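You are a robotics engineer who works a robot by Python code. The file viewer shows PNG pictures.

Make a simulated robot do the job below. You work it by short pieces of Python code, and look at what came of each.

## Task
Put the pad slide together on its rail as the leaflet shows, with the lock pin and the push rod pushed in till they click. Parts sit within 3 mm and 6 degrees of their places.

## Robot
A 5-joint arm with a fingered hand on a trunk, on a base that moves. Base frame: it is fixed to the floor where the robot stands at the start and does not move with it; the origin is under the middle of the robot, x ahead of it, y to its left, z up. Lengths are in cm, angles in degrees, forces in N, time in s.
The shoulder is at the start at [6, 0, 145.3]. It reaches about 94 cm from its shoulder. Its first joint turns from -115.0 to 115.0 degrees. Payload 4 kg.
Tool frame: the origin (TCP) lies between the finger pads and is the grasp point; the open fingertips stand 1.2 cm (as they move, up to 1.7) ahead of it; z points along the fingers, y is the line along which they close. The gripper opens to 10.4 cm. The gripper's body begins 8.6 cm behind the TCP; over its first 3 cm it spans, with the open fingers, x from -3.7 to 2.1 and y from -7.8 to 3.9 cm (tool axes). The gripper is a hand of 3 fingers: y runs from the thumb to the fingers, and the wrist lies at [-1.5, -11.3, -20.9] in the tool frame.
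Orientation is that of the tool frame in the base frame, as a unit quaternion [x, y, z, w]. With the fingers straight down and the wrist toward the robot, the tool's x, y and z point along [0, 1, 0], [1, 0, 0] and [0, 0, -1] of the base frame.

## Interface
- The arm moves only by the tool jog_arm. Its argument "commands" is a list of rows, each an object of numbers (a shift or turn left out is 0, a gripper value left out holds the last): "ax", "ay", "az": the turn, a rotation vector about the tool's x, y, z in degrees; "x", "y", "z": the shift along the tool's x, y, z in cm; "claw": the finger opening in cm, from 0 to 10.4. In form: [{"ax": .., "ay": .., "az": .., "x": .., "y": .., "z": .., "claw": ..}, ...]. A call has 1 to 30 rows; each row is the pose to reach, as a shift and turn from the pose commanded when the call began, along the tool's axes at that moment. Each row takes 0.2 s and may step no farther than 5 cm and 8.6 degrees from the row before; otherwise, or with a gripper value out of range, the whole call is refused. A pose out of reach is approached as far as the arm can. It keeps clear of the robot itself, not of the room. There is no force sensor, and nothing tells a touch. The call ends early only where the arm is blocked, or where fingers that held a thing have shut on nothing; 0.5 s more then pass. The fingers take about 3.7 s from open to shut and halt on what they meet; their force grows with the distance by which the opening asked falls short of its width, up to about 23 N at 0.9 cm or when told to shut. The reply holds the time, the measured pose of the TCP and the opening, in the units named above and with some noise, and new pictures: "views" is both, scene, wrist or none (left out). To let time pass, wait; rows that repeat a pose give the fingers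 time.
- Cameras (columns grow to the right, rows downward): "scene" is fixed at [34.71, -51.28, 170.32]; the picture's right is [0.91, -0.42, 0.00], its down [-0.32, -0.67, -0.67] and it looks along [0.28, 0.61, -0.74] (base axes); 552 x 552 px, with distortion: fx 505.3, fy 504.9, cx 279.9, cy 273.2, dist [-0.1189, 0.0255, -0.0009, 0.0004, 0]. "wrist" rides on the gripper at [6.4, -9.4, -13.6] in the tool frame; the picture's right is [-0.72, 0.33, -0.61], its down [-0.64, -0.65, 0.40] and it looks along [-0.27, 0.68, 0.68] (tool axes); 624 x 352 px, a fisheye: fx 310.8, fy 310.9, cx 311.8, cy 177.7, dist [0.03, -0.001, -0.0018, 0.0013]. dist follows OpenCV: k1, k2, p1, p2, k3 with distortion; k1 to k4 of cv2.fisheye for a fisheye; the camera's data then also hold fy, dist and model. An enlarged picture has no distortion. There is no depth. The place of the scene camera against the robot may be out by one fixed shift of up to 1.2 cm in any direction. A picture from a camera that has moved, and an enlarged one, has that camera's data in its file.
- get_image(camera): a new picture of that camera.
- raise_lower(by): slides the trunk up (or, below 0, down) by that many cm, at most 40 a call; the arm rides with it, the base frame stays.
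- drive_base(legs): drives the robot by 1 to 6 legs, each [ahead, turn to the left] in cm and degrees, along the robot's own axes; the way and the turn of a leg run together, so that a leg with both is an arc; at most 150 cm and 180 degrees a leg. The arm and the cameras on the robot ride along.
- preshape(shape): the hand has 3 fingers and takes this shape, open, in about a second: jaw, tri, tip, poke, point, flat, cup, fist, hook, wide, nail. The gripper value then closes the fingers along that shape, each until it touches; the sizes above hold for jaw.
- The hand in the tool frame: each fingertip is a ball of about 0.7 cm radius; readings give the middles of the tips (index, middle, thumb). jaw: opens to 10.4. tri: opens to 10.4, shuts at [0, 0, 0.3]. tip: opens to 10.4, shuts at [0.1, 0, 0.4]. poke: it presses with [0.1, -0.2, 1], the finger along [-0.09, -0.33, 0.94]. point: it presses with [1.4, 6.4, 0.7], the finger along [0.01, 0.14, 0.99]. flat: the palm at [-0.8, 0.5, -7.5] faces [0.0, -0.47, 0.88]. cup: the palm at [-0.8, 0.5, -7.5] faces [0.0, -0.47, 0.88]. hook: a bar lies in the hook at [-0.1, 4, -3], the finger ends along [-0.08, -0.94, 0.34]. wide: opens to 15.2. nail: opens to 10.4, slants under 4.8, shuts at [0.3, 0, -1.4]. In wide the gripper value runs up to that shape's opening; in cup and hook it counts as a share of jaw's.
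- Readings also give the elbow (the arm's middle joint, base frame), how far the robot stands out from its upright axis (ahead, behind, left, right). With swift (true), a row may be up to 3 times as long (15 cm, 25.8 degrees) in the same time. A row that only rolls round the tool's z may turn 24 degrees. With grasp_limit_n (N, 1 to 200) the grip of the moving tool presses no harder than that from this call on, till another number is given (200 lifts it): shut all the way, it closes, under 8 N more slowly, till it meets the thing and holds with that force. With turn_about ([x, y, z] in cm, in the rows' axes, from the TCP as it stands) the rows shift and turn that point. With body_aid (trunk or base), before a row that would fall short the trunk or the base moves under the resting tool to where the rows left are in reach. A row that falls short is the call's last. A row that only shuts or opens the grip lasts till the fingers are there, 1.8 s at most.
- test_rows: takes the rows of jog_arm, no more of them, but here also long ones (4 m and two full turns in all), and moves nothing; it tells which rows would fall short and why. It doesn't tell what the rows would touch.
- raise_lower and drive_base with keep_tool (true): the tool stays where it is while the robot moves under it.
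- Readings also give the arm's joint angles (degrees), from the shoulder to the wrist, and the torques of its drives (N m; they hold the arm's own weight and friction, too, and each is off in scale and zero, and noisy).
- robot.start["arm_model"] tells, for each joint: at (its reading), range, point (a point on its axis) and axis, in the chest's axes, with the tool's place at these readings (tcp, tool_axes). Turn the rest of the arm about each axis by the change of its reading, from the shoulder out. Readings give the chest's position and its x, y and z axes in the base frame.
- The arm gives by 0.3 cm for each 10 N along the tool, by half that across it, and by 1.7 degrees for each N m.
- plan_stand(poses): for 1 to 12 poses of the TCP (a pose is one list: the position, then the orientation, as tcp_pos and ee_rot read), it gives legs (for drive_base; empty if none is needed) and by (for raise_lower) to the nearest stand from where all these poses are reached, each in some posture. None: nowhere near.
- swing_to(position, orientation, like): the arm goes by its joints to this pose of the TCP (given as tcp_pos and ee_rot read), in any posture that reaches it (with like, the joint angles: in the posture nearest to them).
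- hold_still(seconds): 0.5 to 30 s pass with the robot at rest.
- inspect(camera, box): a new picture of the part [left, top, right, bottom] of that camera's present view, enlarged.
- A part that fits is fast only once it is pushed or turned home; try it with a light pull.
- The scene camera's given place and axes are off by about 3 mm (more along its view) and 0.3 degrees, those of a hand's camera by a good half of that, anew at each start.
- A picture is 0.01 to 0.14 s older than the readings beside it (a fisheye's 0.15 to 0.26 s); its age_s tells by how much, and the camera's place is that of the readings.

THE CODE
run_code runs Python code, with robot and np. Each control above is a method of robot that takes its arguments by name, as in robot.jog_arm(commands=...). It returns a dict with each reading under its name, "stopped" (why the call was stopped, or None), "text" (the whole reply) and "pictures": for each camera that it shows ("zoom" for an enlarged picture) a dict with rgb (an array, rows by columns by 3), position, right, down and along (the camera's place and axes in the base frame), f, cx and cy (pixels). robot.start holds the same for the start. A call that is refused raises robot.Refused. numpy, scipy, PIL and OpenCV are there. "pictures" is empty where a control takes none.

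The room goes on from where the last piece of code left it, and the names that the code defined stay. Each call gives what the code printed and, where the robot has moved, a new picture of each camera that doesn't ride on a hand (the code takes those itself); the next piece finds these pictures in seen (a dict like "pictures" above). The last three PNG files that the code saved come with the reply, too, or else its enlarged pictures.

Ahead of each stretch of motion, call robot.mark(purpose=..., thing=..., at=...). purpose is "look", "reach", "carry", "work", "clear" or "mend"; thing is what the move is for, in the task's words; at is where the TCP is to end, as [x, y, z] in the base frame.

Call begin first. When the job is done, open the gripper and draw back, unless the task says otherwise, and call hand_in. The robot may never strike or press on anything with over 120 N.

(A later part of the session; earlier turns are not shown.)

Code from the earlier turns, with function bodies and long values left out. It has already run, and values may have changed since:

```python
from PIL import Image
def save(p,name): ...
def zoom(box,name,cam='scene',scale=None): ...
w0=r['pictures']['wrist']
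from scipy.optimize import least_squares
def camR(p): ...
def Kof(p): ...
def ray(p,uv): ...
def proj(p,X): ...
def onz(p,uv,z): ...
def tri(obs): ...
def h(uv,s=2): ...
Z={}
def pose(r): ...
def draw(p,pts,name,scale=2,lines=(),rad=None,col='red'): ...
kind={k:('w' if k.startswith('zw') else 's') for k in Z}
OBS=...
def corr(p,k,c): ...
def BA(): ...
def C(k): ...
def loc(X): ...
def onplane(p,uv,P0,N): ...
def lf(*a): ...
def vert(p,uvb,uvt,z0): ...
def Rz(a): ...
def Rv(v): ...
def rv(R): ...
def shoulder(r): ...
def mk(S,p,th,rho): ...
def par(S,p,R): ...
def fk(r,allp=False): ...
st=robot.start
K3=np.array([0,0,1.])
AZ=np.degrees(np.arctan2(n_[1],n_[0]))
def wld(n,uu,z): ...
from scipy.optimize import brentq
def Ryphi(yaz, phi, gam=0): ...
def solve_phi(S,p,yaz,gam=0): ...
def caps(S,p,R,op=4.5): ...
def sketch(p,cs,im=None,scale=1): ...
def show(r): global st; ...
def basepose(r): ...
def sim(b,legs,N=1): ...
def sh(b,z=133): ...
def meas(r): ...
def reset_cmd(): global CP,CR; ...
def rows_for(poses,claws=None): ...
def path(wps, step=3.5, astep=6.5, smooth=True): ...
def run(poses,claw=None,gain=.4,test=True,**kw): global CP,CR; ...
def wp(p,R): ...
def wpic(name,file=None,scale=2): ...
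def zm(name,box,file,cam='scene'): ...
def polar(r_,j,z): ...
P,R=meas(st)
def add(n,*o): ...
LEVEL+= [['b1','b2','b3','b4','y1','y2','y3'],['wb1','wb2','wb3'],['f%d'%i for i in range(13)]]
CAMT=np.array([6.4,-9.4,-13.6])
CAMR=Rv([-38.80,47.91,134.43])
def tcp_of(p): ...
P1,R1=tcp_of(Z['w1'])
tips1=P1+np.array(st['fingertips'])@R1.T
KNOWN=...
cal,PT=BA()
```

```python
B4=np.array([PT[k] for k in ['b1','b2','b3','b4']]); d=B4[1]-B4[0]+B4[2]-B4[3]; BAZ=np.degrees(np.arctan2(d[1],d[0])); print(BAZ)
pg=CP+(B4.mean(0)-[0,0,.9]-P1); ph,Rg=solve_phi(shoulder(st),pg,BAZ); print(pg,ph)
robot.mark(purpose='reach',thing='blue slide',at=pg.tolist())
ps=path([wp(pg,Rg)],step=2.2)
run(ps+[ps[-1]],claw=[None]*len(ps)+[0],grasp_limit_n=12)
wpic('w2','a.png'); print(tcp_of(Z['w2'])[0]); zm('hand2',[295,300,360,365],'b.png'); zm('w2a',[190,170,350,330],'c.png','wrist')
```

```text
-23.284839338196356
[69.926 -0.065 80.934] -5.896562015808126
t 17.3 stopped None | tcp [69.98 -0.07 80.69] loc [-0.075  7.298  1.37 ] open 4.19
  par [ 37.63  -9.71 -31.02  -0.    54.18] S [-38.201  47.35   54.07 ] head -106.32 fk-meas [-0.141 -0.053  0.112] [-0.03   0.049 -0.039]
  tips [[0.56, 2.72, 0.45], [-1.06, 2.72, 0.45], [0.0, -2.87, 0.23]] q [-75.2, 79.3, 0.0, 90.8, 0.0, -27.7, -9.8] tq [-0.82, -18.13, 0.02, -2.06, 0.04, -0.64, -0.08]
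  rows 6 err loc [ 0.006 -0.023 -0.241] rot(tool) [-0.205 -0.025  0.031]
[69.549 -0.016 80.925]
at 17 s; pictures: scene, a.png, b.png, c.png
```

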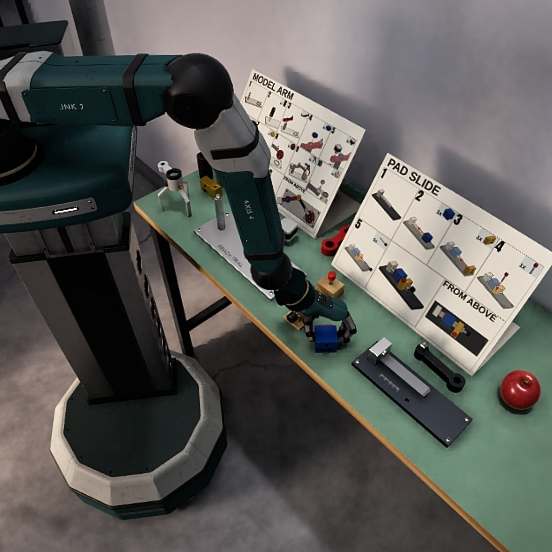

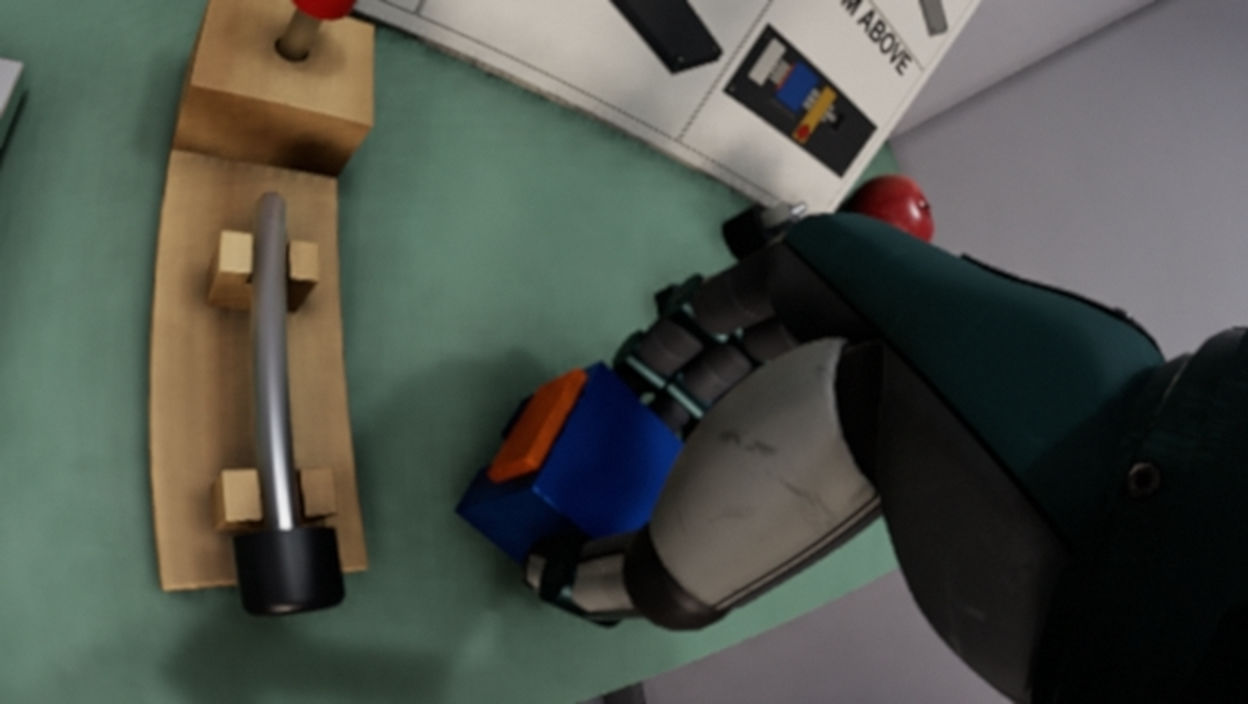

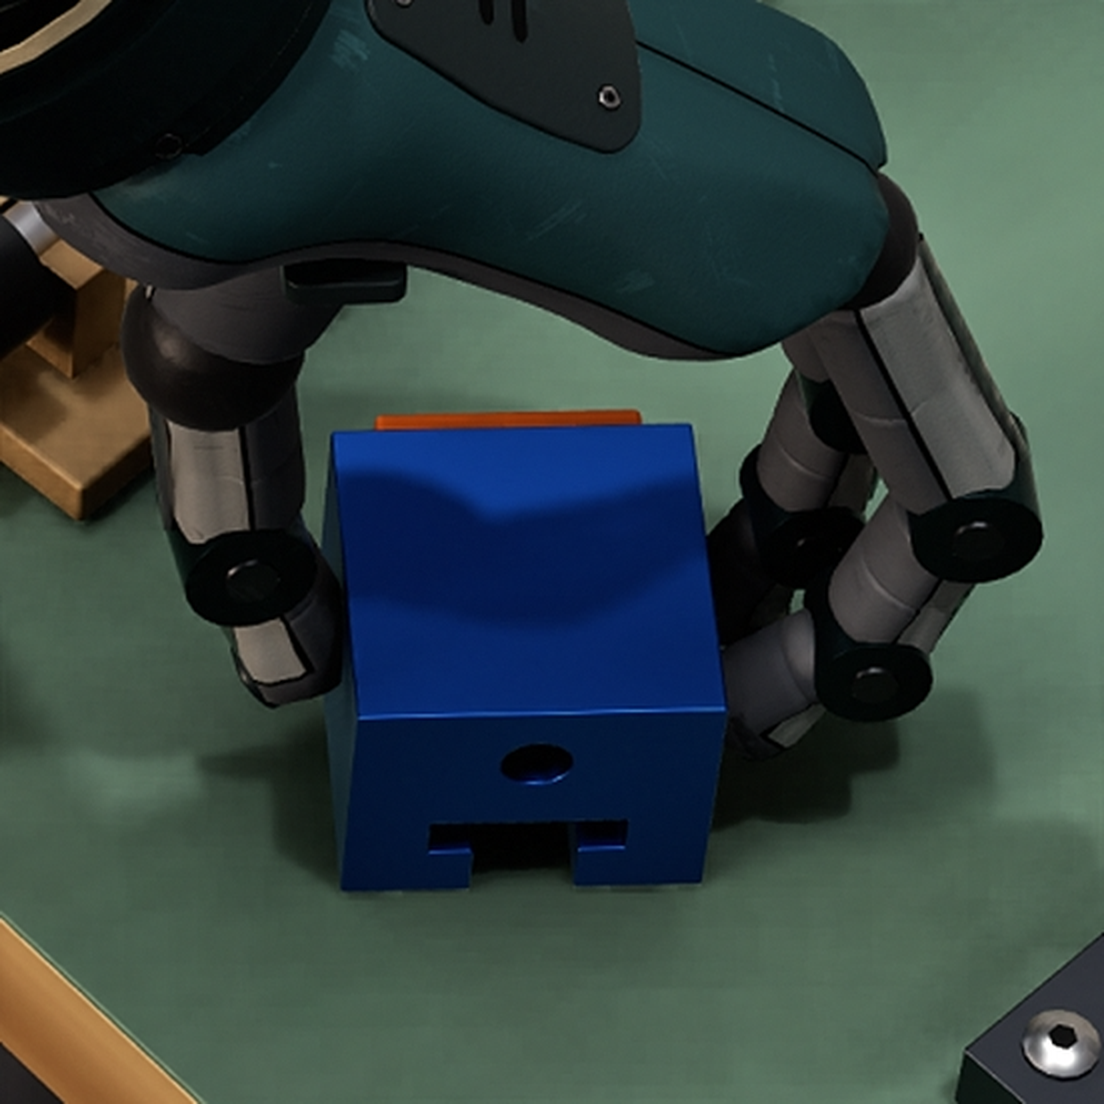

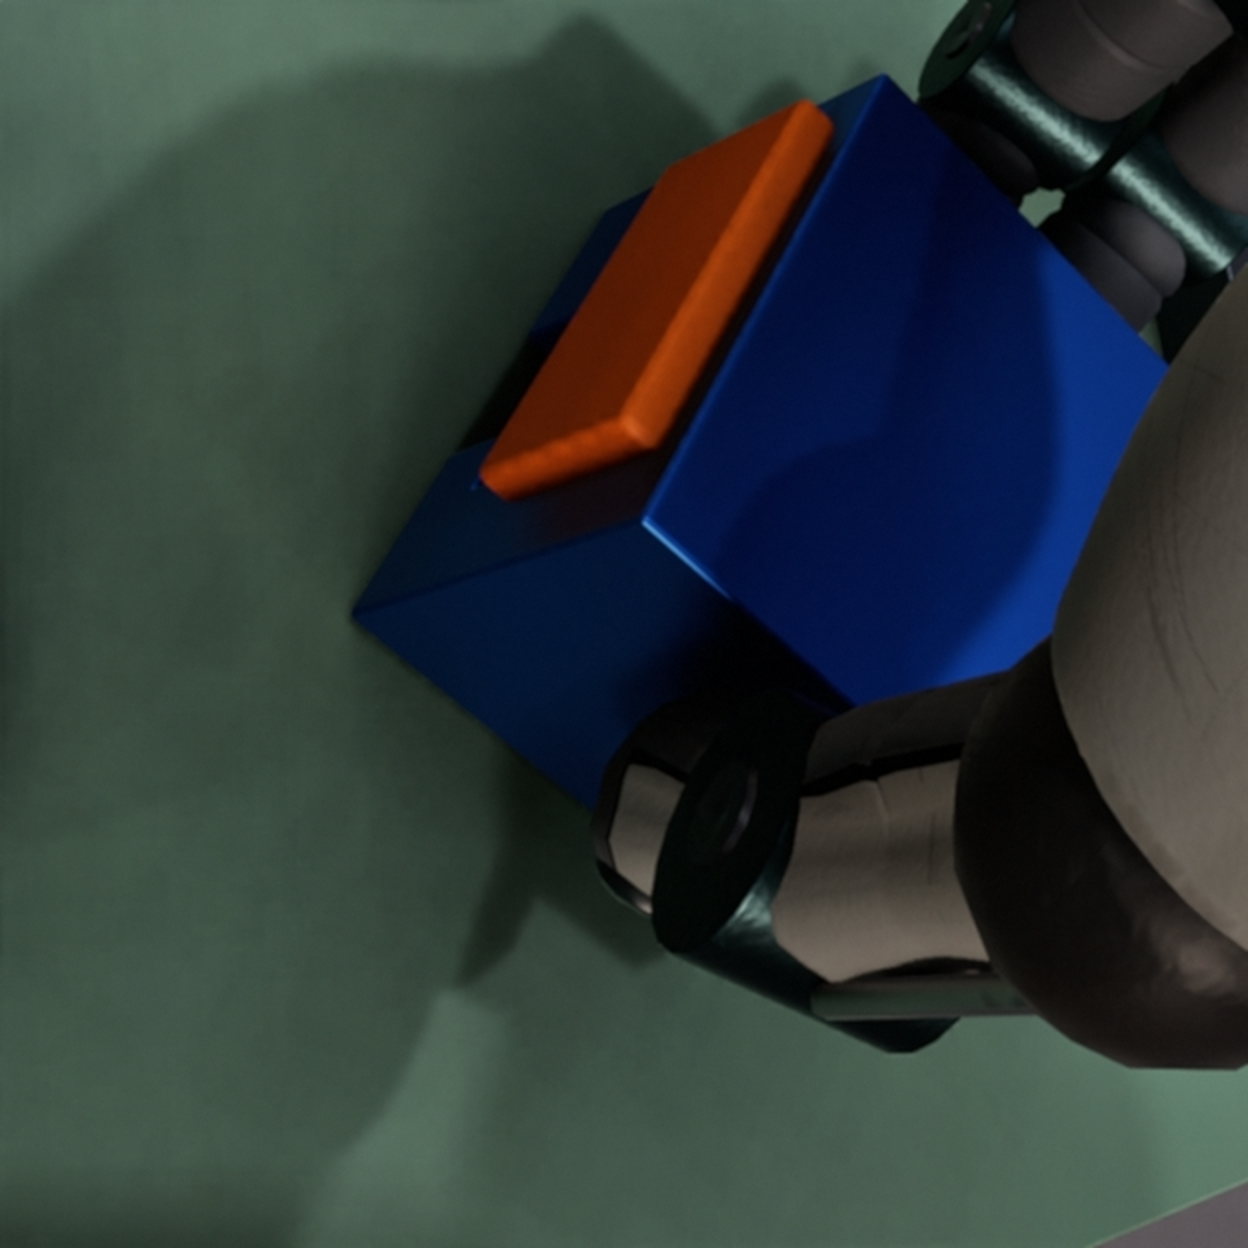

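```python
BW,BL,BH=4.53,4.315,3.81
BM={'b1':(-BW/2,-BL/2,BH),'b2':(BW/2,-BL/2,BH),'b3':(BW/2,BL/2,BH),'b4':(-BW/2,BL/2,BH),'b1b':(-BW/2,-BL/2,0),'b2b':(BW/2,-BL/2,0),'b3b':(BW/2,BL/2,0),'b4b':(-BW/2,BL/2,0)}
def res_pt(p,X,uv):
    o,d=ray(p,h(uv)); v=X-o; e1=np.cross(d,p['down']);e1/=np.linalg.norm(e1); return [v@e1,v@np.cross(d,e1)]
def fit_body(M,obs,p0,R0,rs=None):
    def f(x):
        R=Rv(x[3:])@R0; r=[]
        for p,k,uv in obs: r+=res_pt(p,x[:3]+R@np.array(M[k] if isinstance(k,str) else k),uv)
        if rs: r+=list(x[3:]/rs*.02)
        return r
    s=least_squares(f,np.r_[p0,0,0,0]); return s.x[:3],Rv(s.x[3:])@R0,np.abs(s.fun).max()
oh=[(C('hand2'),k,uv) for k,uv in dict(b4=(333,433),b3=(692,424),b2=(727,709),b1=(358,718),b1b=(341,890),b2b=(701,883)).items()]
ow=[(C('w2a'),k,uv) for k,uv in dict(b3=(884,74),b4=(644,521),b4b=(351,616),b3b=(607,211)).items()]
for o in (oh,ow,oh+ow):
    p,R,e=fit_body(BM,o,B4.mean(0)-[0,0,BH],Rz(BAZ)); print(p,rv(R),e)
print(np.mean([onz(p,h(uv),82.04) for p,k,uv in oh[:4]],0),B4.mean(0))
S=shoulder(st); TH,RHO,AL=par(S,CP,CR)[:3]; dyaw=AZ-(-23.45); print(TH,RHO,AL,dyaw)
Rt=Rz(dyaw)@CR; pe=wld(5.05,-17.6,82.2)
b0=basepose(st)
d=brentq(lambda d:par(sh(sim(b0,[[d,dyaw]])[-1]),pe,Rt)[3],30,90); b1=sim(b0,[[d,dyaw]])[-1]
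Pend=np.r_[b1[:2],0]+Rz(dyaw)@(CP-np.r_[b0[:2],0]); print(d,b1,loc(sh(b1)),loc(Pend))
robot.mark(purpose='carry',thing='blue slide',at=wld(5.05,-18.8,82.3).tolist())
run(path([(CP+[0,0,8],TH,RHO)],step=2.5))
r=show(robot.drive_base(legs=[[float(d),float(dyaw)]])); reset_cmd()
print('off at entry',par(shoulder(st),pe,Rt))
wpic('w3','a.png'); print(tcp_of(Z['w3'])[0])
```

```text
[69.462 -0.078 78.47 ] [ -0.135  -0.096 -23.89 ] 0.011282210221923989
[69.444  0.08  78.227] [  0.244   0.24  -23.849] 0.004593886635507587
[69.494  0.044 78.243] [ -0.307   0.426 -23.397] 0.05404890331081899
[69.557  0.072 82.04 ] [69.71   0.007 82.04 ]
37.48402924266931 -9.731215335666619 -31.045010823415804 39.772549027655145
60.63870442277472 [ 27.517 -25.903 -66.547] [-47.342 -11.513  53.68 ] [  7.54  -17.928   1.518]
t 18.8 stopped None | tcp [69.9  -0.19 88.97] loc [-0.185  7.206  9.65 ] open 4.14
  par [ 37.63  -9.87 -31.21   0.12  49.76] S [-38.191  47.347  54.069] head -106.32 fk-meas [-0.065  0.078 -0.012] [-0.023  0.054 -0.039]
  tips [[0.56, 2.72, 0.45], [-1.06, 2.72, 0.45], [0.0, -2.87, 0.23]] q [-75.2, 66.1, 0.0, 101.5, 0.0, -25.2, -9.8] tq [-0.68, -18.35, 0.22, -2.87, 0.03, -0.8, -0.08]
  rows 5 err loc [-0.074 -0.075  0.098] rot(tool) [-0.108 -0.081  0.033]
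t 22.3 stopped None | tcp [ 84.63 -22.41  88.93] loc [  7.706 -18.259   9.61 ] open 4.11
  par [ 37.51 -10.     8.9   -0.01  49.91] S [-47.316 -11.973  54.094] head -66.23 fk-meas [-0.172  0.014  0.007] [ 0.103 -0.081 -0.085]
  tips [[0.56, 2.72, 0.45], [-1.06, 2.72, 0.45], [0.0, -2.87, 0.23]] q [-75.2, 66.2, 0.0, 101.4, 0.0, -25.2, -9.8] tq [0.07, -18.38, -0.07, -2.63, 0.07, -0.95, -0.16]
off at entry (np.float64(37.48237368737258), np.float64(-9.238256867486866), np.float64(9.349010165305744), np.float64(-0.3814351546309322), np.float64(51.19807763161373))
[ 84.475 -22.333  89.066]
at 22 s; pictures: scene, a.png
```

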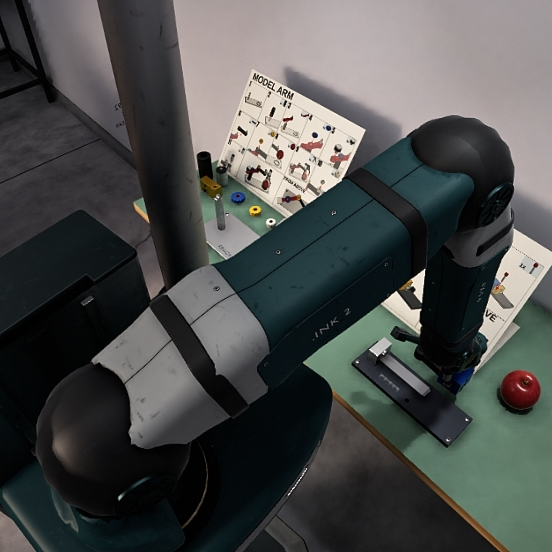

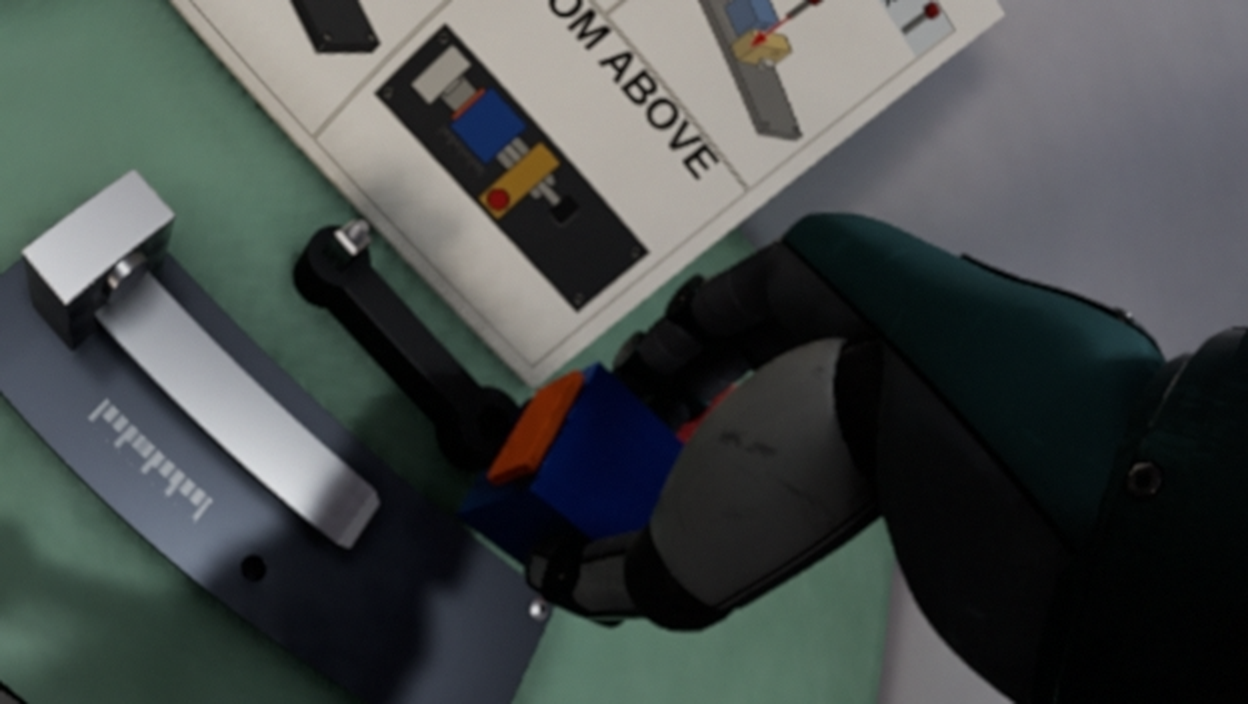

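```python
zm('w3a',[85,195,205,315],'a.png','wrist');zm('w3b',[0,75,140,215],'b.png','wrist');zm('w3c',[190,170,350,330],'c.png','wrist')
def bright(name,file,g=.55):
    a=(255*(Z[name]['rgb']/255.)**g).astype('uint8'); Image.fromarray(a).resize((a.shape[1]*2,a.shape[0]*2),Image.LANCZOS).save(file)
bright('w3c','c.png')
```

```text
at 22 s; pictures: a.png, b.png, c.png
```

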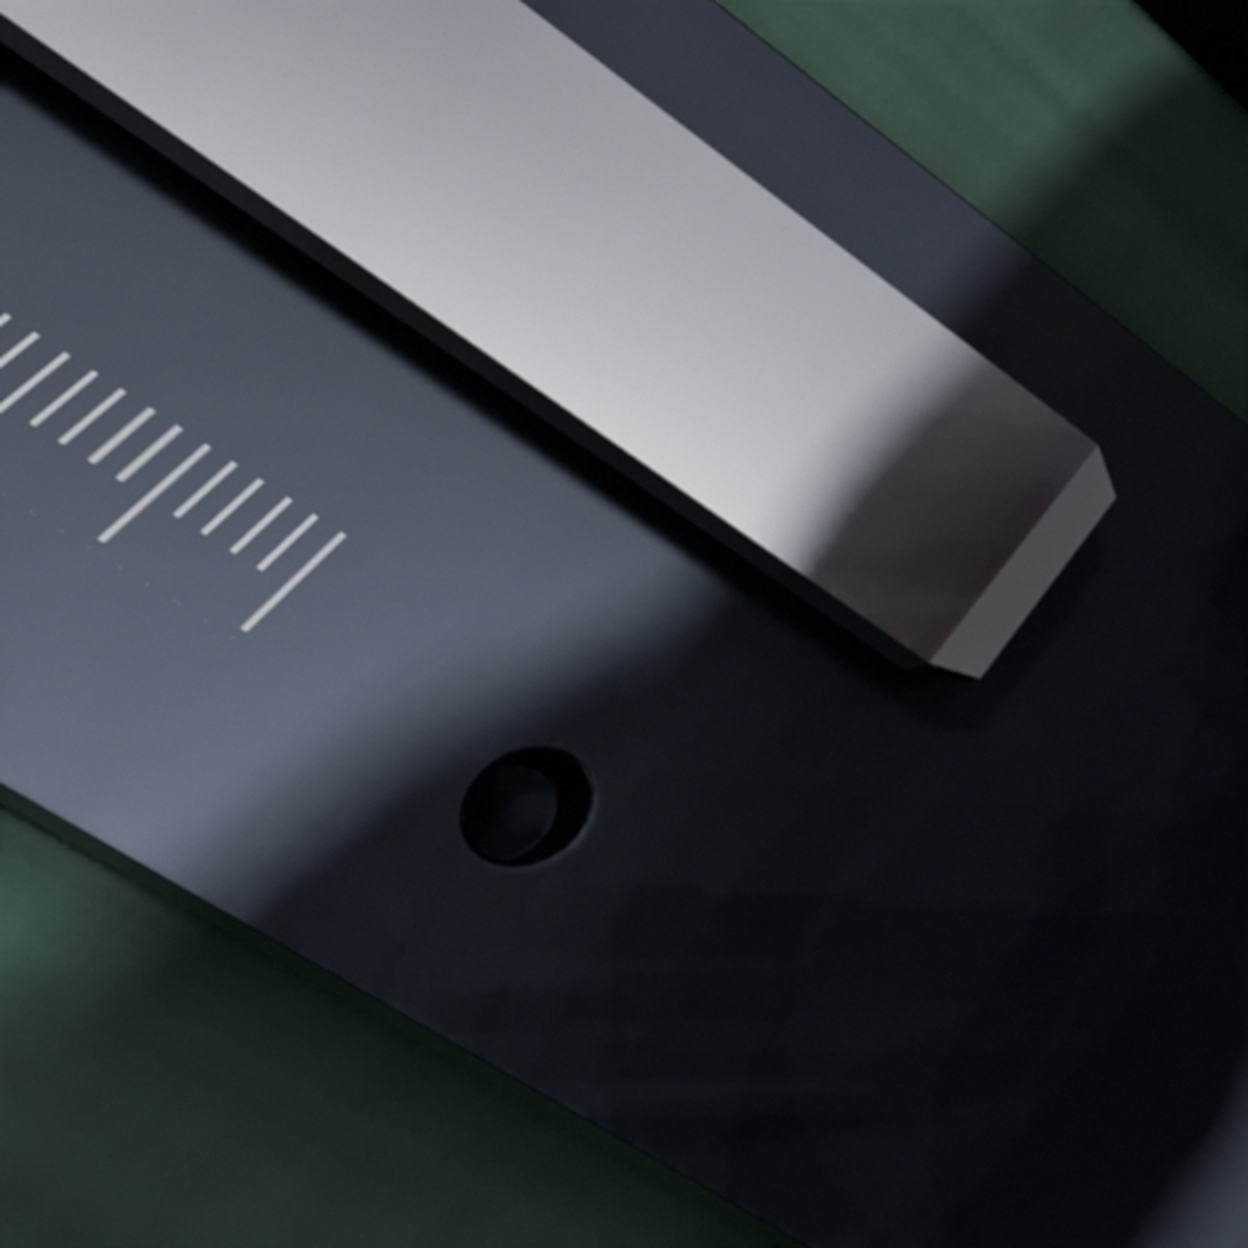

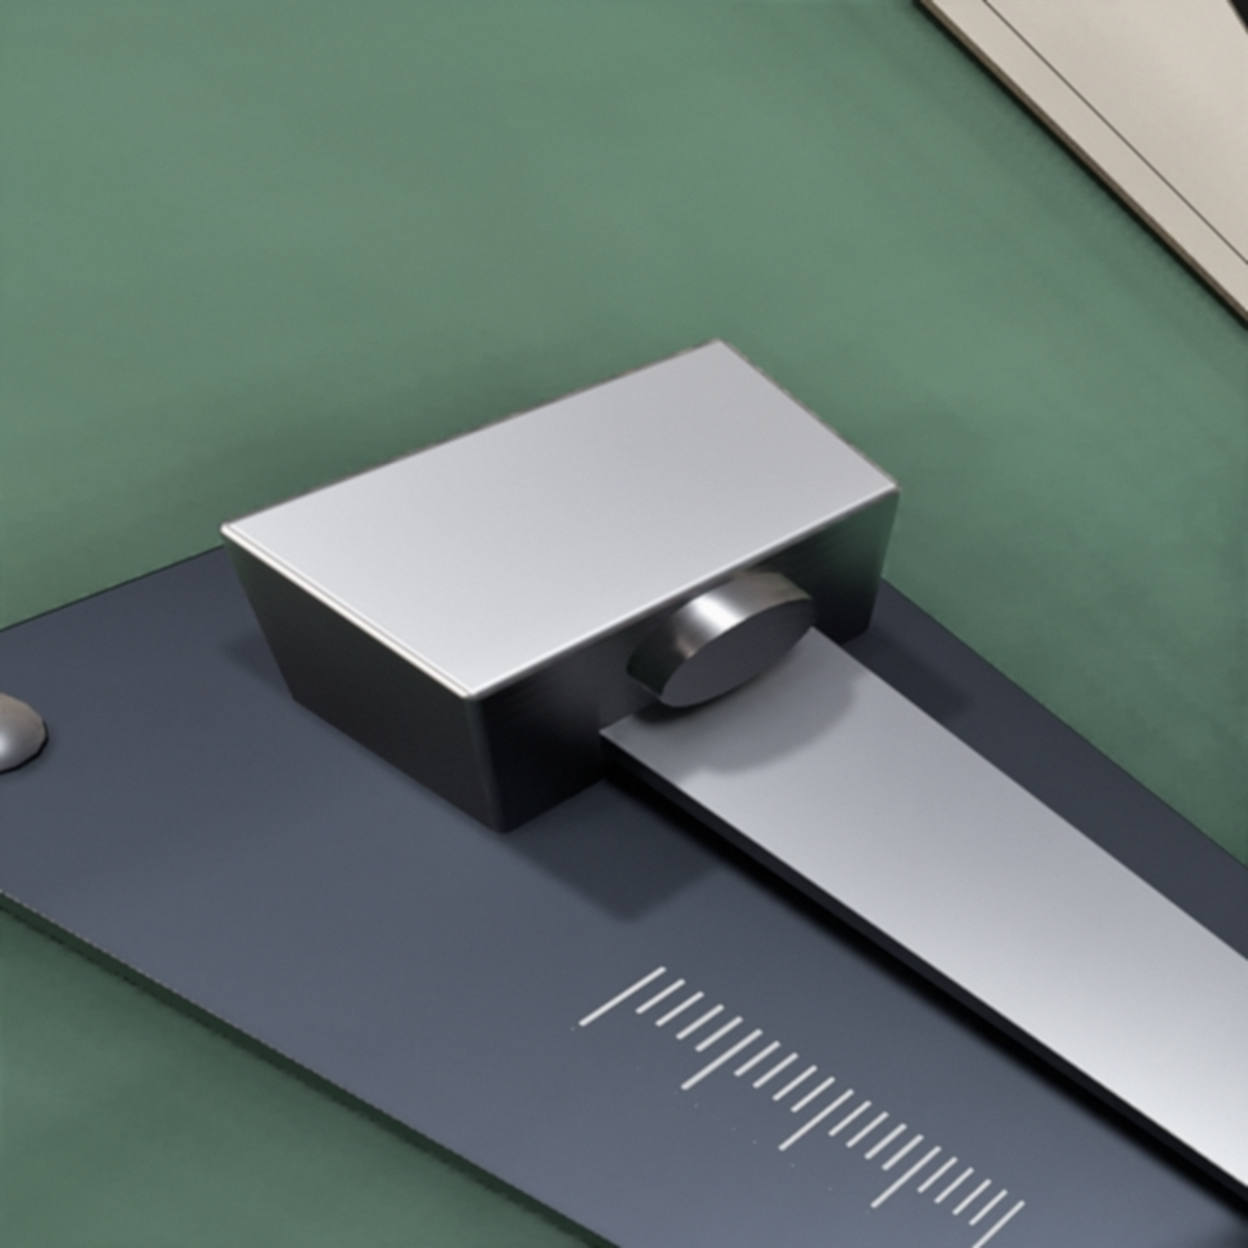

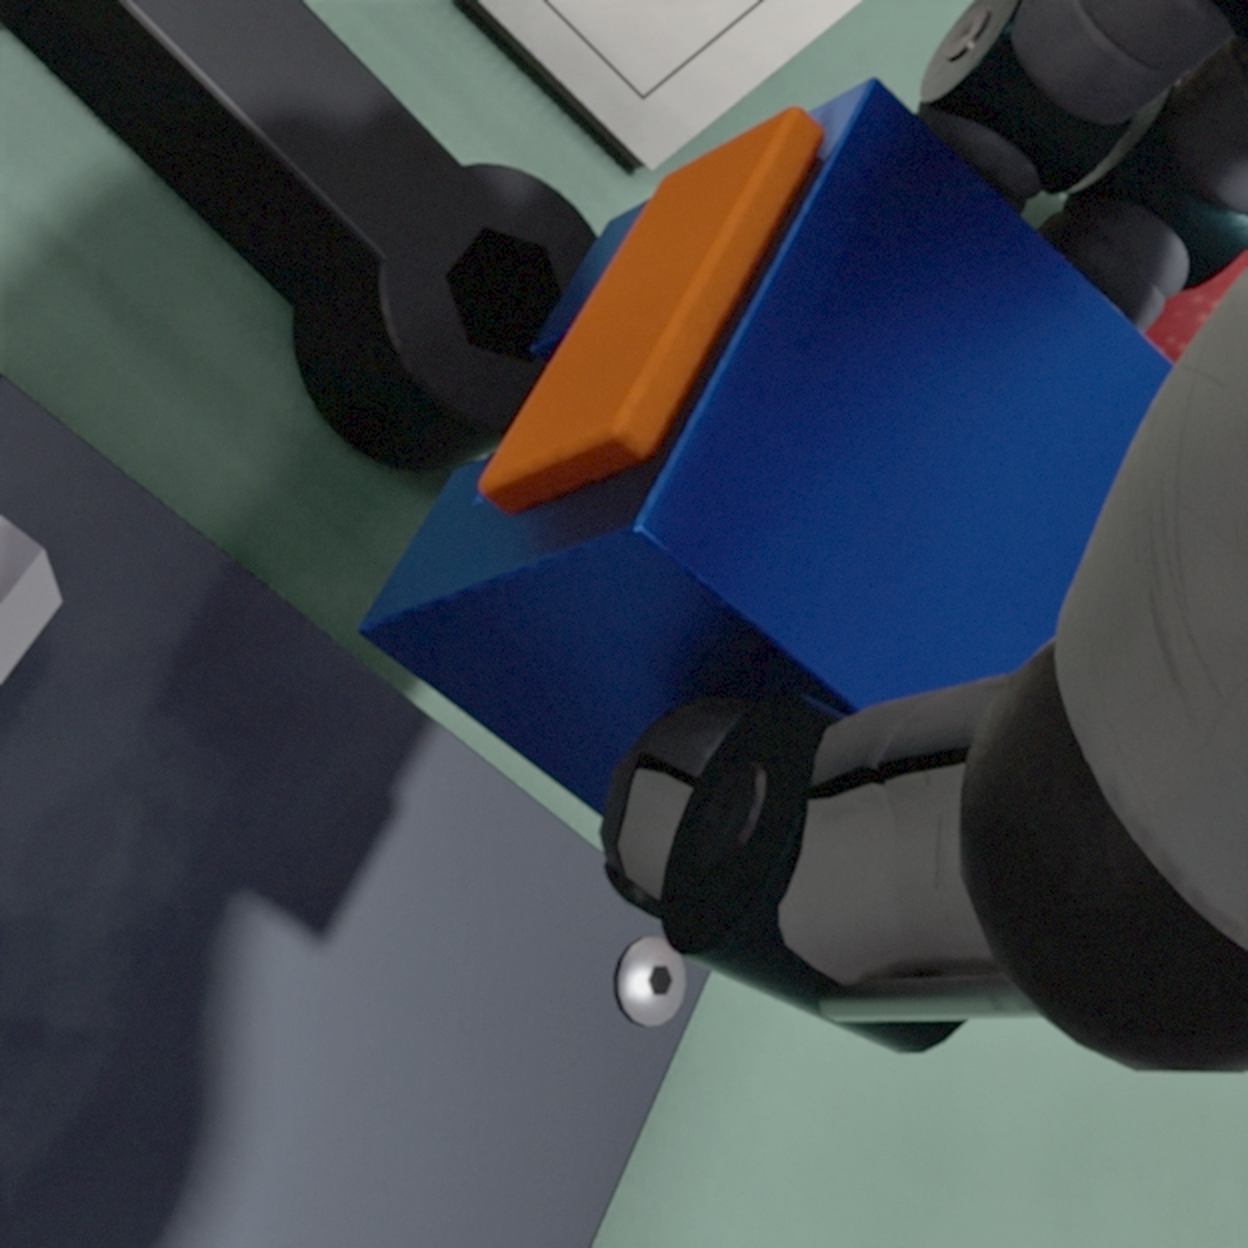

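```python
import re
add('sc4o',('w3a',(244,631)));add('sc4i',('w3a',(344,534)));add('hole',('w3a',(527,806)))
add('re1',('w3a',(929,663)),('railB',(361,337)));add('re2',('w3a',(1098,445)),('railB',(459,241)))
add('rt1',('w3a',(980,680)),('railB',(395,361)));add('rt2',('w3a',(1117,496)),('railB',(475,281)))
add('post1',('w3b',(220,528)));add('post2',('w3b',(470,699)));add('post3',('w3b',(901,488)),('railA',(640,187)));add('post4',('w3b',(721,338)),('railA',(528,97)))
add('post1b',('w3b',(294,697)));add('post2b',('w3b',(502,834)),('railA',(410,491)))
add('sc0o',('w3b',(582,1025)));add('sc0i',('w3b',(663,968)))
add('rs1',('w3b',(601,733)),('railA',(470,402)))
add('scr3',('w3c',(660,980)))
LEVEL+=[['re1','re2','rs1'],['post1','post2','post3','post4'],['scr1','scr2','scr3']]; LEVEL[0].append('post2b')
def grp(k): return 'w0' if k.startswith('zw') else (re.match(r'w\d+',k).group(0) if kind[k]=='w' else None)
VE={}
def corr2(k,c,e):
    q=corr(Z[k],kind[k],c)
    if e is not None:
        q['position']=q['position']+e[:3]; q['right'],q['down'],q['along']=(Rv(e[3:])@camR(q)).T
    return q
def C(k): return corr2(k,cal,VE.get(grp(k)))
def pj(p,X):
    c=(X-p['position'])@np.array([p['right'],p['down'],p['along']]).T; return c[:2]/c[2]*p['f']+[p['cx'],p['cy']],c[2]
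def BA():
    names=list(OBS); X0=np.array([tri([(C(k),h(uv)) for k,uv in OBS[n]])[0] for n in names])
    ks=sorted({k for n in names for k,_ in OBS[n]}|{k[0] for k in KNOWN}); G=sorted({grp(k) for k in ks}-{None}); m=12+6*len(G)
    def f(x):
        c=x[:12]; E=dict(zip(G,x[12:m].reshape(-1,6))); X=dict(zip(names,x[m:].reshape(-1,3))); Cc={k:corr2(k,c,E.get(grp(k))) for k in ks}; r=[]
        for n in names:
            for k,uv in OBS[n]:
                q,d=pj(Cc[k],X[n]); r+=list((q-h(uv))*d/Cc[k]['f']/(.04 if k.startswith('zw') else .02))
        for k,uv,Y,s in KNOWN:
            p=Cc[k] if kind[k]=='s' else corr2(k,c,None); q,d=pj(p,Y); r+=list((q-h(uv))*d/p['f']/s/(1.8 if kind[k]=='s' else 1))
        for L in LEVEL:
            z=np.array([X[n][2] for n in L]); r+=list((z-z.mean())/.025)
        r+=list(c/np.array([.7]*3+[.25]*3+[.17]*3+[.2]*3))
        for g in G: r+=list(E[g]/np.array([.1]*3+[.15]*3))
        return np.array(r)
    s=least_squares(f,np.r_[cal,np.concatenate([VE.get(g,np.zeros(6)) for g in G]),X0.ravel()],loss='soft_l1',max_nfev=25)
    print('cost',s.cost,len(s.fun),'c',s.x[:12]); VE.update(dict(zip(G,s.x[12:m].reshape(-1,6)))); print(VE)
    return s.x[:12],dict(zip(names,s.x[m:].reshape(-1,3)))
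cal,PT=BA()
zp=np.mean([PT[k][2] for k in LEVEL[0]]); zt=np.mean([PT[k][2] for k in LEVEL[1]]); print(zp,zt)
pl=[onz(C('railA'),h((97,434)),zp),onz(C('railA'),h((438,149)),zp),onz(C('railB'),h((1058,679)),zp),onz(C('railB'),h((734,1030)),zp)]
u=((pl[0]-pl[3])+(pl[1]-pl[2])); u/=np.linalg.norm(u); n_=np.array([u[1],-u[0],0]); AZ=np.degrees(np.arctan2(n_[1],n_[0])); O=pl[0].copy(); print(O,AZ,loc(pl))
for n in ['re1','re2','rt1','rt2','rs1','post1','post2','post3','post4','hole','sc0o','sc4o','sc4i','scr3']: print(n,loc(PT[n]))
print([np.linalg.norm(PT[a]-PT[b]) for a,b in (('b1','b2'),('b3','b4'),('b1','b4'),('b2','b3'),('b1','b1b'))])
ow=[(C('w3c'),k,uv) for k,uv in dict(b3=(875,77),b4=(638,528),b4b=(359,631),b3b=(613,219)).items()]
pb,Rb,e=fit_body(BM,ow,CP-[0,0,2.7],Rz(AZ)); print(loc(pb),rv(Rz(-AZ)@Rb),e)
bn=PT['b2']-PT['b1']; bn[2]=0; bn/=np.linalg.norm(bn)
for x in [(298,865),(785,852),(420,774),(687,768),(417,811),(683,804),(515,692),(612,690)]:
    X=onplane(C('blue'),h(x),PT['b1'],np.cross(bn,K3))-(PT['b1']+PT['b2'])/2; print(x,round(X@bn,2),round(X[2],2))
```

```text
cost 31.682938163349768 373 c [-0.22  -0.043 -1.316 -0.017 -0.092 -0.114 -0.007  0.032  0.077 -0.052  0.041 -0.131]
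{'w0': array([-0.029, -0.033,  0.052, -0.075,  0.011,  0.023]), 'w1': array([ 0.017, -0.03 , -0.018, -0.03 , -0.055,  0.066]), 'w3': array([ 0.001, -0.017, -0.08 , -0.033,  0.049, -0.111])}
79.44060032057718 78.25615606102797
[72.051 -7.    79.441] 16.347290730771572 [[  0.      0.      0.   ]
 [  7.947   0.008   0.   ]
 [  7.924 -24.786   0.   ]
 [  0.023 -24.772  -0.   ]]
re1 [  3.806 -14.954   1.6  ]
re2 [  6.195 -14.949   1.603]
rt1 [  4.011 -15.478   1.339]
rt2 [  6.028 -15.463   1.305]
rs1 [ 3.798 -3.945  1.598]
post1 [ 2.746 -1.687  3.912]
post2 [ 2.75  -3.877  3.935]
post3 [ 7.243 -3.887  3.921]
post4 [ 7.248 -1.67   3.92 ]
hole [  1.614 -13.373  -0.   ]
sc0o [ 1.614 -6.035  0.006]
sc4o [  1.609 -10.823   0.007]
sc4i [  2.526 -10.808   0.005]
scr3 [  7.111 -24.009   0.257]
[np.float64(4.52963122645232), np.float64(4.547773667500823), np.float64(4.30975877038608), np.float64(4.325206182243827), np.float64(3.8390493337118503)]
[  7.432 -18.327   6.885] [-1.782 -0.165  0.628] 0.008638597751572571
(298, 865) -2.27 -3.86
(785, 852) 2.28 -3.86
(420, 774) -1.22 -2.39
(687, 768) 1.25 -2.41
(417, 811) -1.21 -3.0
(683, 804) 1.26 -3.01
(515, 692) -0.43 -1.09
(612, 690) 0.46 -1.1
at 22 s; pictures: none, as the robot has not moved
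```

```python
def W3(n,uu,hh): return wld(n,uu,zp+hh)
def inhand(pb,Rb):
    global HP,HR; HP=CR.T@(pb-CP); HR=CR.T@Rb
inhand(pb,Rb); print(HP)
def place(pt_body,target,Rdes,w=(1,10,10)):
    # tool pose that puts a body point on target, with the body's turn as near Rdes as five joints allow (weights about n,u,z)
    S=shoulder(st); t=par(S,CP,CR); q=HP+HR@np.array(pt_body,float)
    def f(x):
        R=mk(S,x[:3],x[3],x[4]); return np.r_[100*(x[:3]+R@q-target)*30,np.array(w)*(Rz(-AZ)@rv(R@HR@Rdes.T))]
    s=least_squares(f,np.r_[target-CR@q,t[0],t[1]]); x=s.x; return (x[:3],x[3],x[4]),s.fun[3:]/w
for uu in (-15.9,-15,-13,-11,-9,-6.35):
    w_,e=place((0,BL/2,1.11),W3(5,uu,1.31),Rz(AZ)); print(uu,loc(w_[0]),w_[1:],e)
w_,e=place((0,BL/2,1.11),W3(5,-15.95,1.36),Rz(AZ))
robot.mark(purpose='carry',thing='blue slide',at=w_[0].tolist())
run(path([(w_[0]+[0,0,3]-.4*u,w_[1],w_[2]),w_],step=1.8))
wpic('w4'); print(loc(tcp_of(Z['w4'])[0]))
zm('w4c',[190,170,350,330],'c.png','wrist');bright('w4c','c.png',.7);zm('w4a',[20,150,200,330],'a.png','wrist');zm('hand4',[405,365,475,435],'b.png');bright('hand4','b.png',.7)
```

```text
[ 0.254 -0.26   2.563]
-15.9 [  5.26  -18.086   2.828] (np.float64(37.35413844287078), np.float64(-9.297157115324161)) [-1.379  0.002 -0.009]
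-15 [  5.26  -17.204   2.803] (np.float64(37.2721874682003), np.float64(-8.205665697297974)) [-0.712  0.001 -0.005]
-13 [  5.261 -15.241   2.745] (np.float64(37.125483964479706), np.float64(-5.768173188152204)) [ 0.769 -0.001  0.005]
-11 [  5.261 -13.278   2.687] (np.float64(37.02798028688214), np.float64(-3.3174741189051082)) [ 2.249 -0.001  0.015]
-9 [  5.262 -11.312   2.628] (np.float64(36.98003644182308), np.float64(-0.85774555464858)) [3.731 0.    0.025]
-6.35 [ 5.262 -8.706  2.547] (np.float64(36.99328332878691), np.float64(2.40794973369907)) [5.695 0.004 0.039]
t 24.0 stopped None | tcp [ 82.3  -22.89  82.26] loc [  5.363 -18.132   2.819] open 4.13
  par [37.62 -9.34  8.84  0.   51.31] S [-47.174 -12.142  53.969] head -66.2 fk-meas [-0.094 -0.074  0.068] [-0.057  0.119 -0.004]
  tips [[0.56, 2.72, 0.45], [-1.06, 2.72, 0.45], [0.0, -2.87, 0.23]] q [-75.0, 75.8, 0.0, 97.9, 0.0, -31.2, -9.4] tq [-0.04, -18.2, -0.16, -2.2, 0.0, -0.99, -0.11]
  rows 6 err loc [ 0.069 -0.01  -0.07 ] rot(tool) [-0.196 -0.029 -0.105]
[  5.124 -18.075   2.836]
at 24 s; pictures: scene, c.png, a.png, b.png
```

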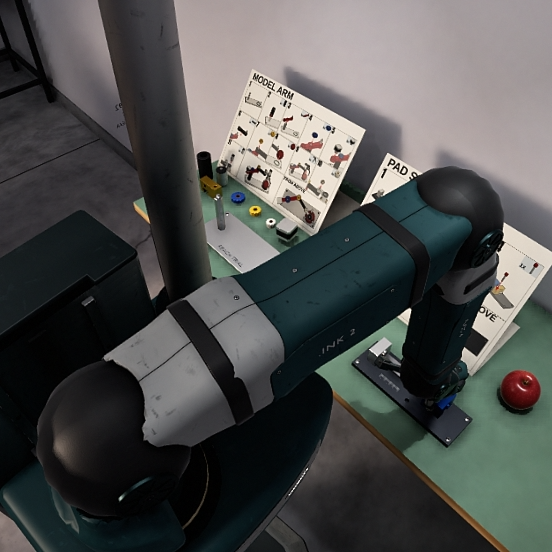

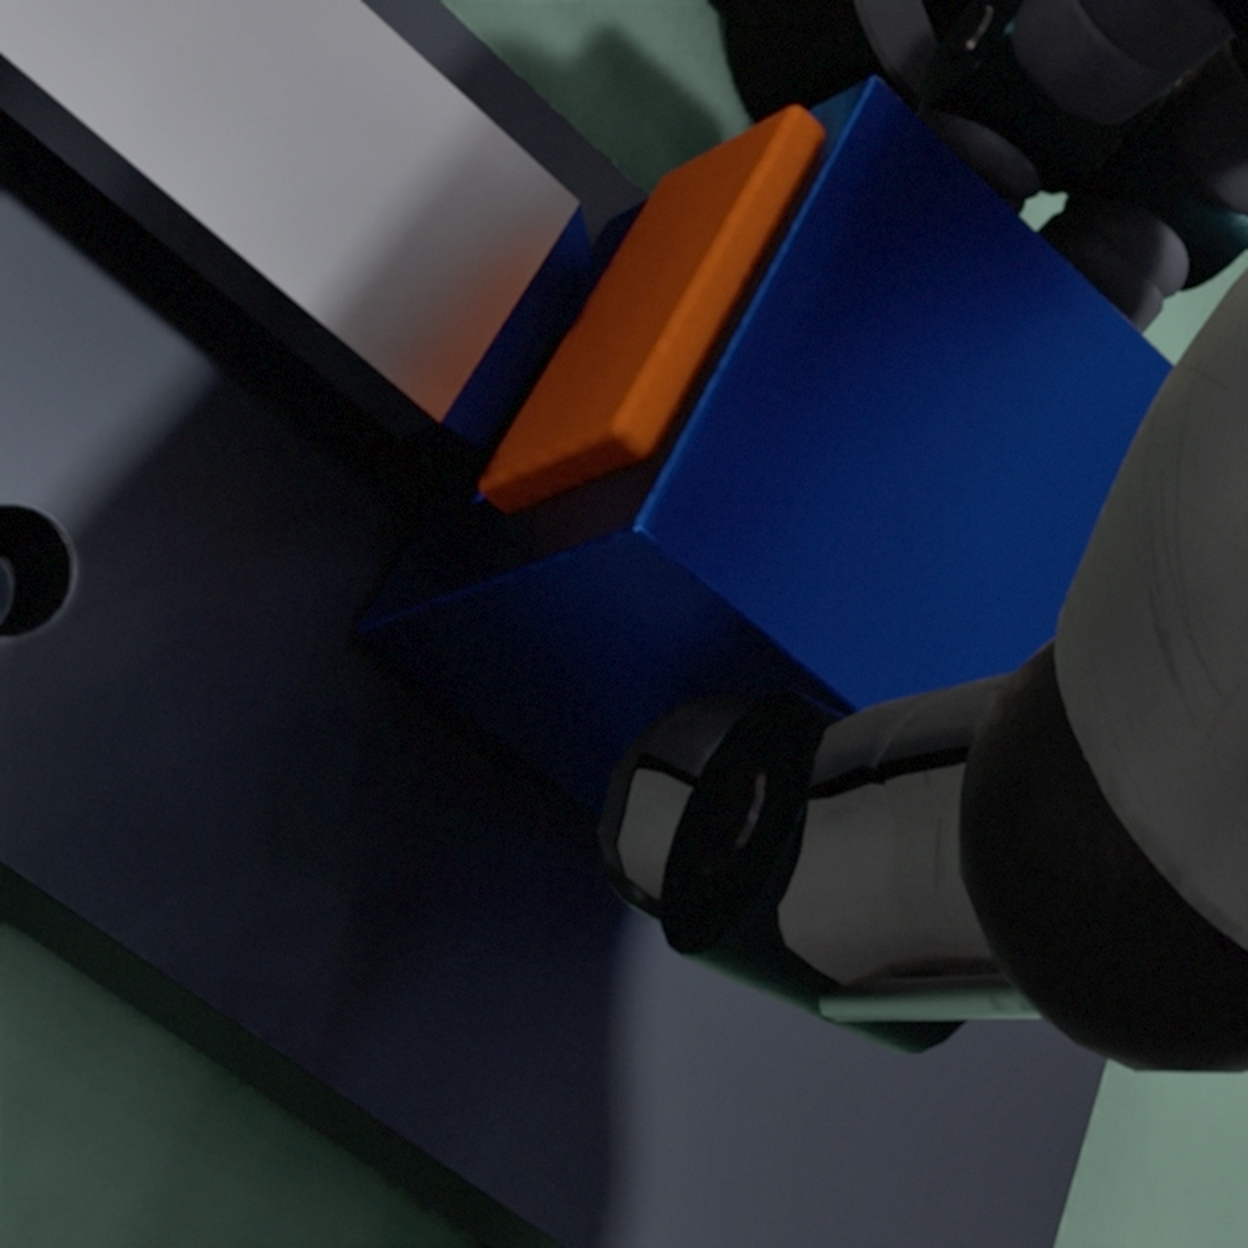

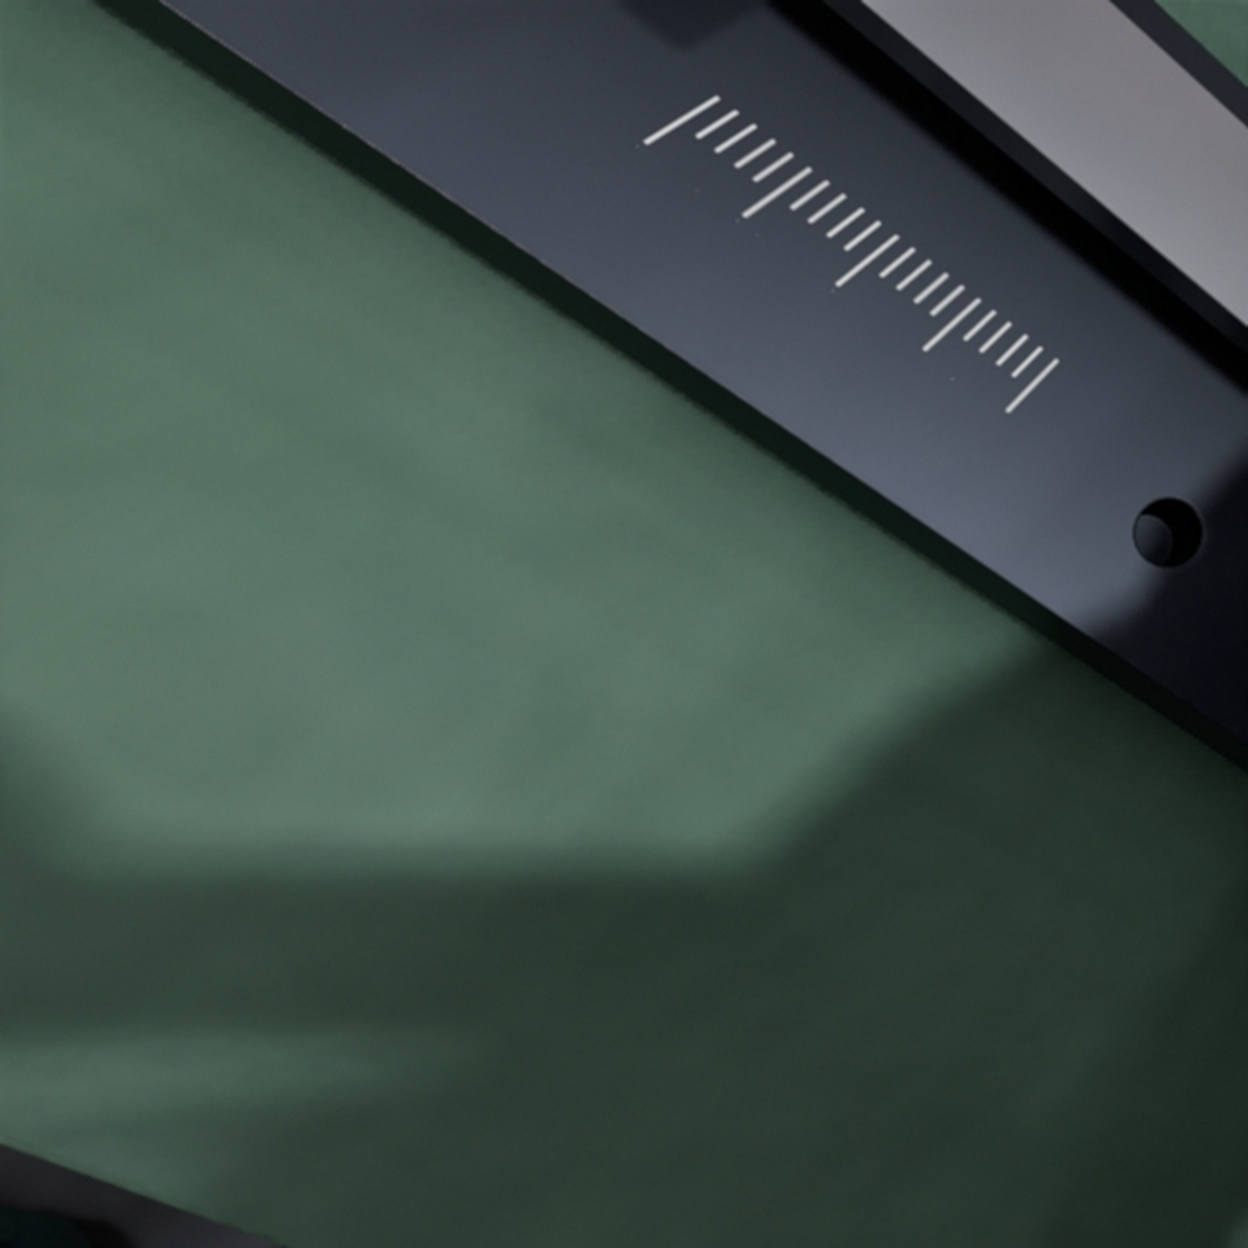

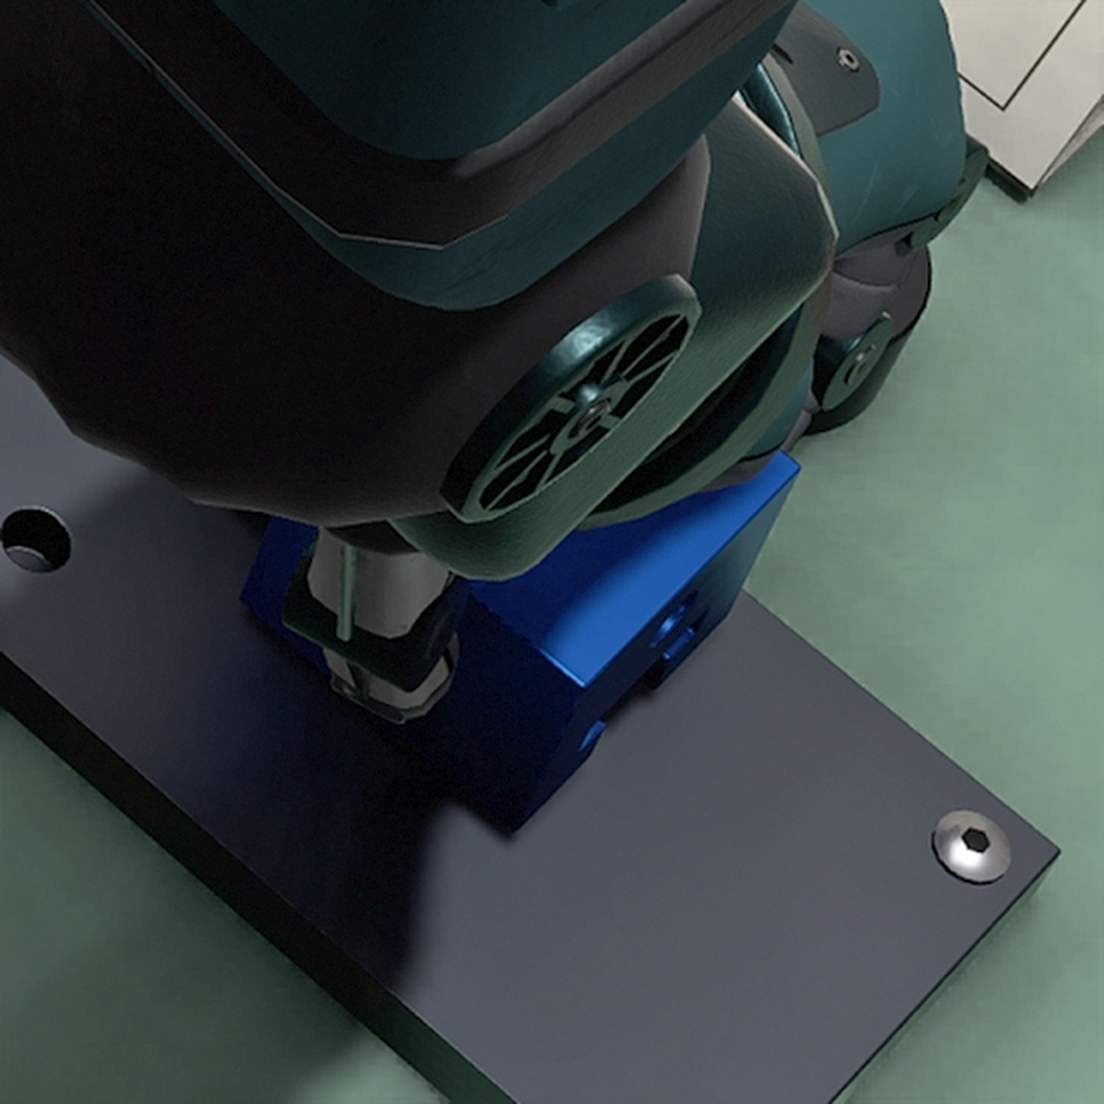

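```python
def resect(g,obs):
    def f(e):
        r=[]
        for k,n,uv in obs: r+=res_pt(corr2(k,cal,e),PT[n] if isinstance(n,str) else n,uv)
        return np.r_[np.array(r)/.015,e/np.array([.12]*3+[.15]*3)]
    s=least_squares(f,np.zeros(6)); VE[g]=s.x; print('resect',s.x,np.abs(s.fun[:-6]).max()*.015)
resect('w4',[('w4a','sc0o',(645,144)),('w4a','sc0i',(718,97)),('w4a','sc4o',(1007,412)),('w4a','sc4i',(1057,360)),('w4a','hole',(1167,532)),('w4c','re1',(441,423)),('w4c','re2',(579,202))])
ow=[(C('w4c'),k,uv) for k,uv in dict(b3=(875,74),b4=(638,528),b4b=(357,630)).items()]
oh=[(C('hand4'),k,uv) for k,uv in dict(b1=(584,686),b2=(802,465),b1b=(515,832),b4b=(240,597)).items()]
for o in (ow,ow+oh):
    pb,Rb,e=fit_body(BM,o,CP+CR@HP,CR@HR); print(loc(pb),rv(Rz(-AZ)@Rb),e,'slot',loc(pb+Rb@[0,BL/2,1.11]))
```

```text
resect [-0.022  0.183  0.15   0.068  0.005  0.098] 0.021533347502110323
[  4.995 -17.873   0.354] [-1.055  0.124  0.494] 1.380543454343111e-09 slot [  4.979 -15.696   1.424]
[  5.015 -17.889   0.327] [-0.975  0.159  0.218] 0.040901874318299156 slot [  5.01  -15.712   1.401]
at 24 s; pictures: none, as the robot has not moved
```

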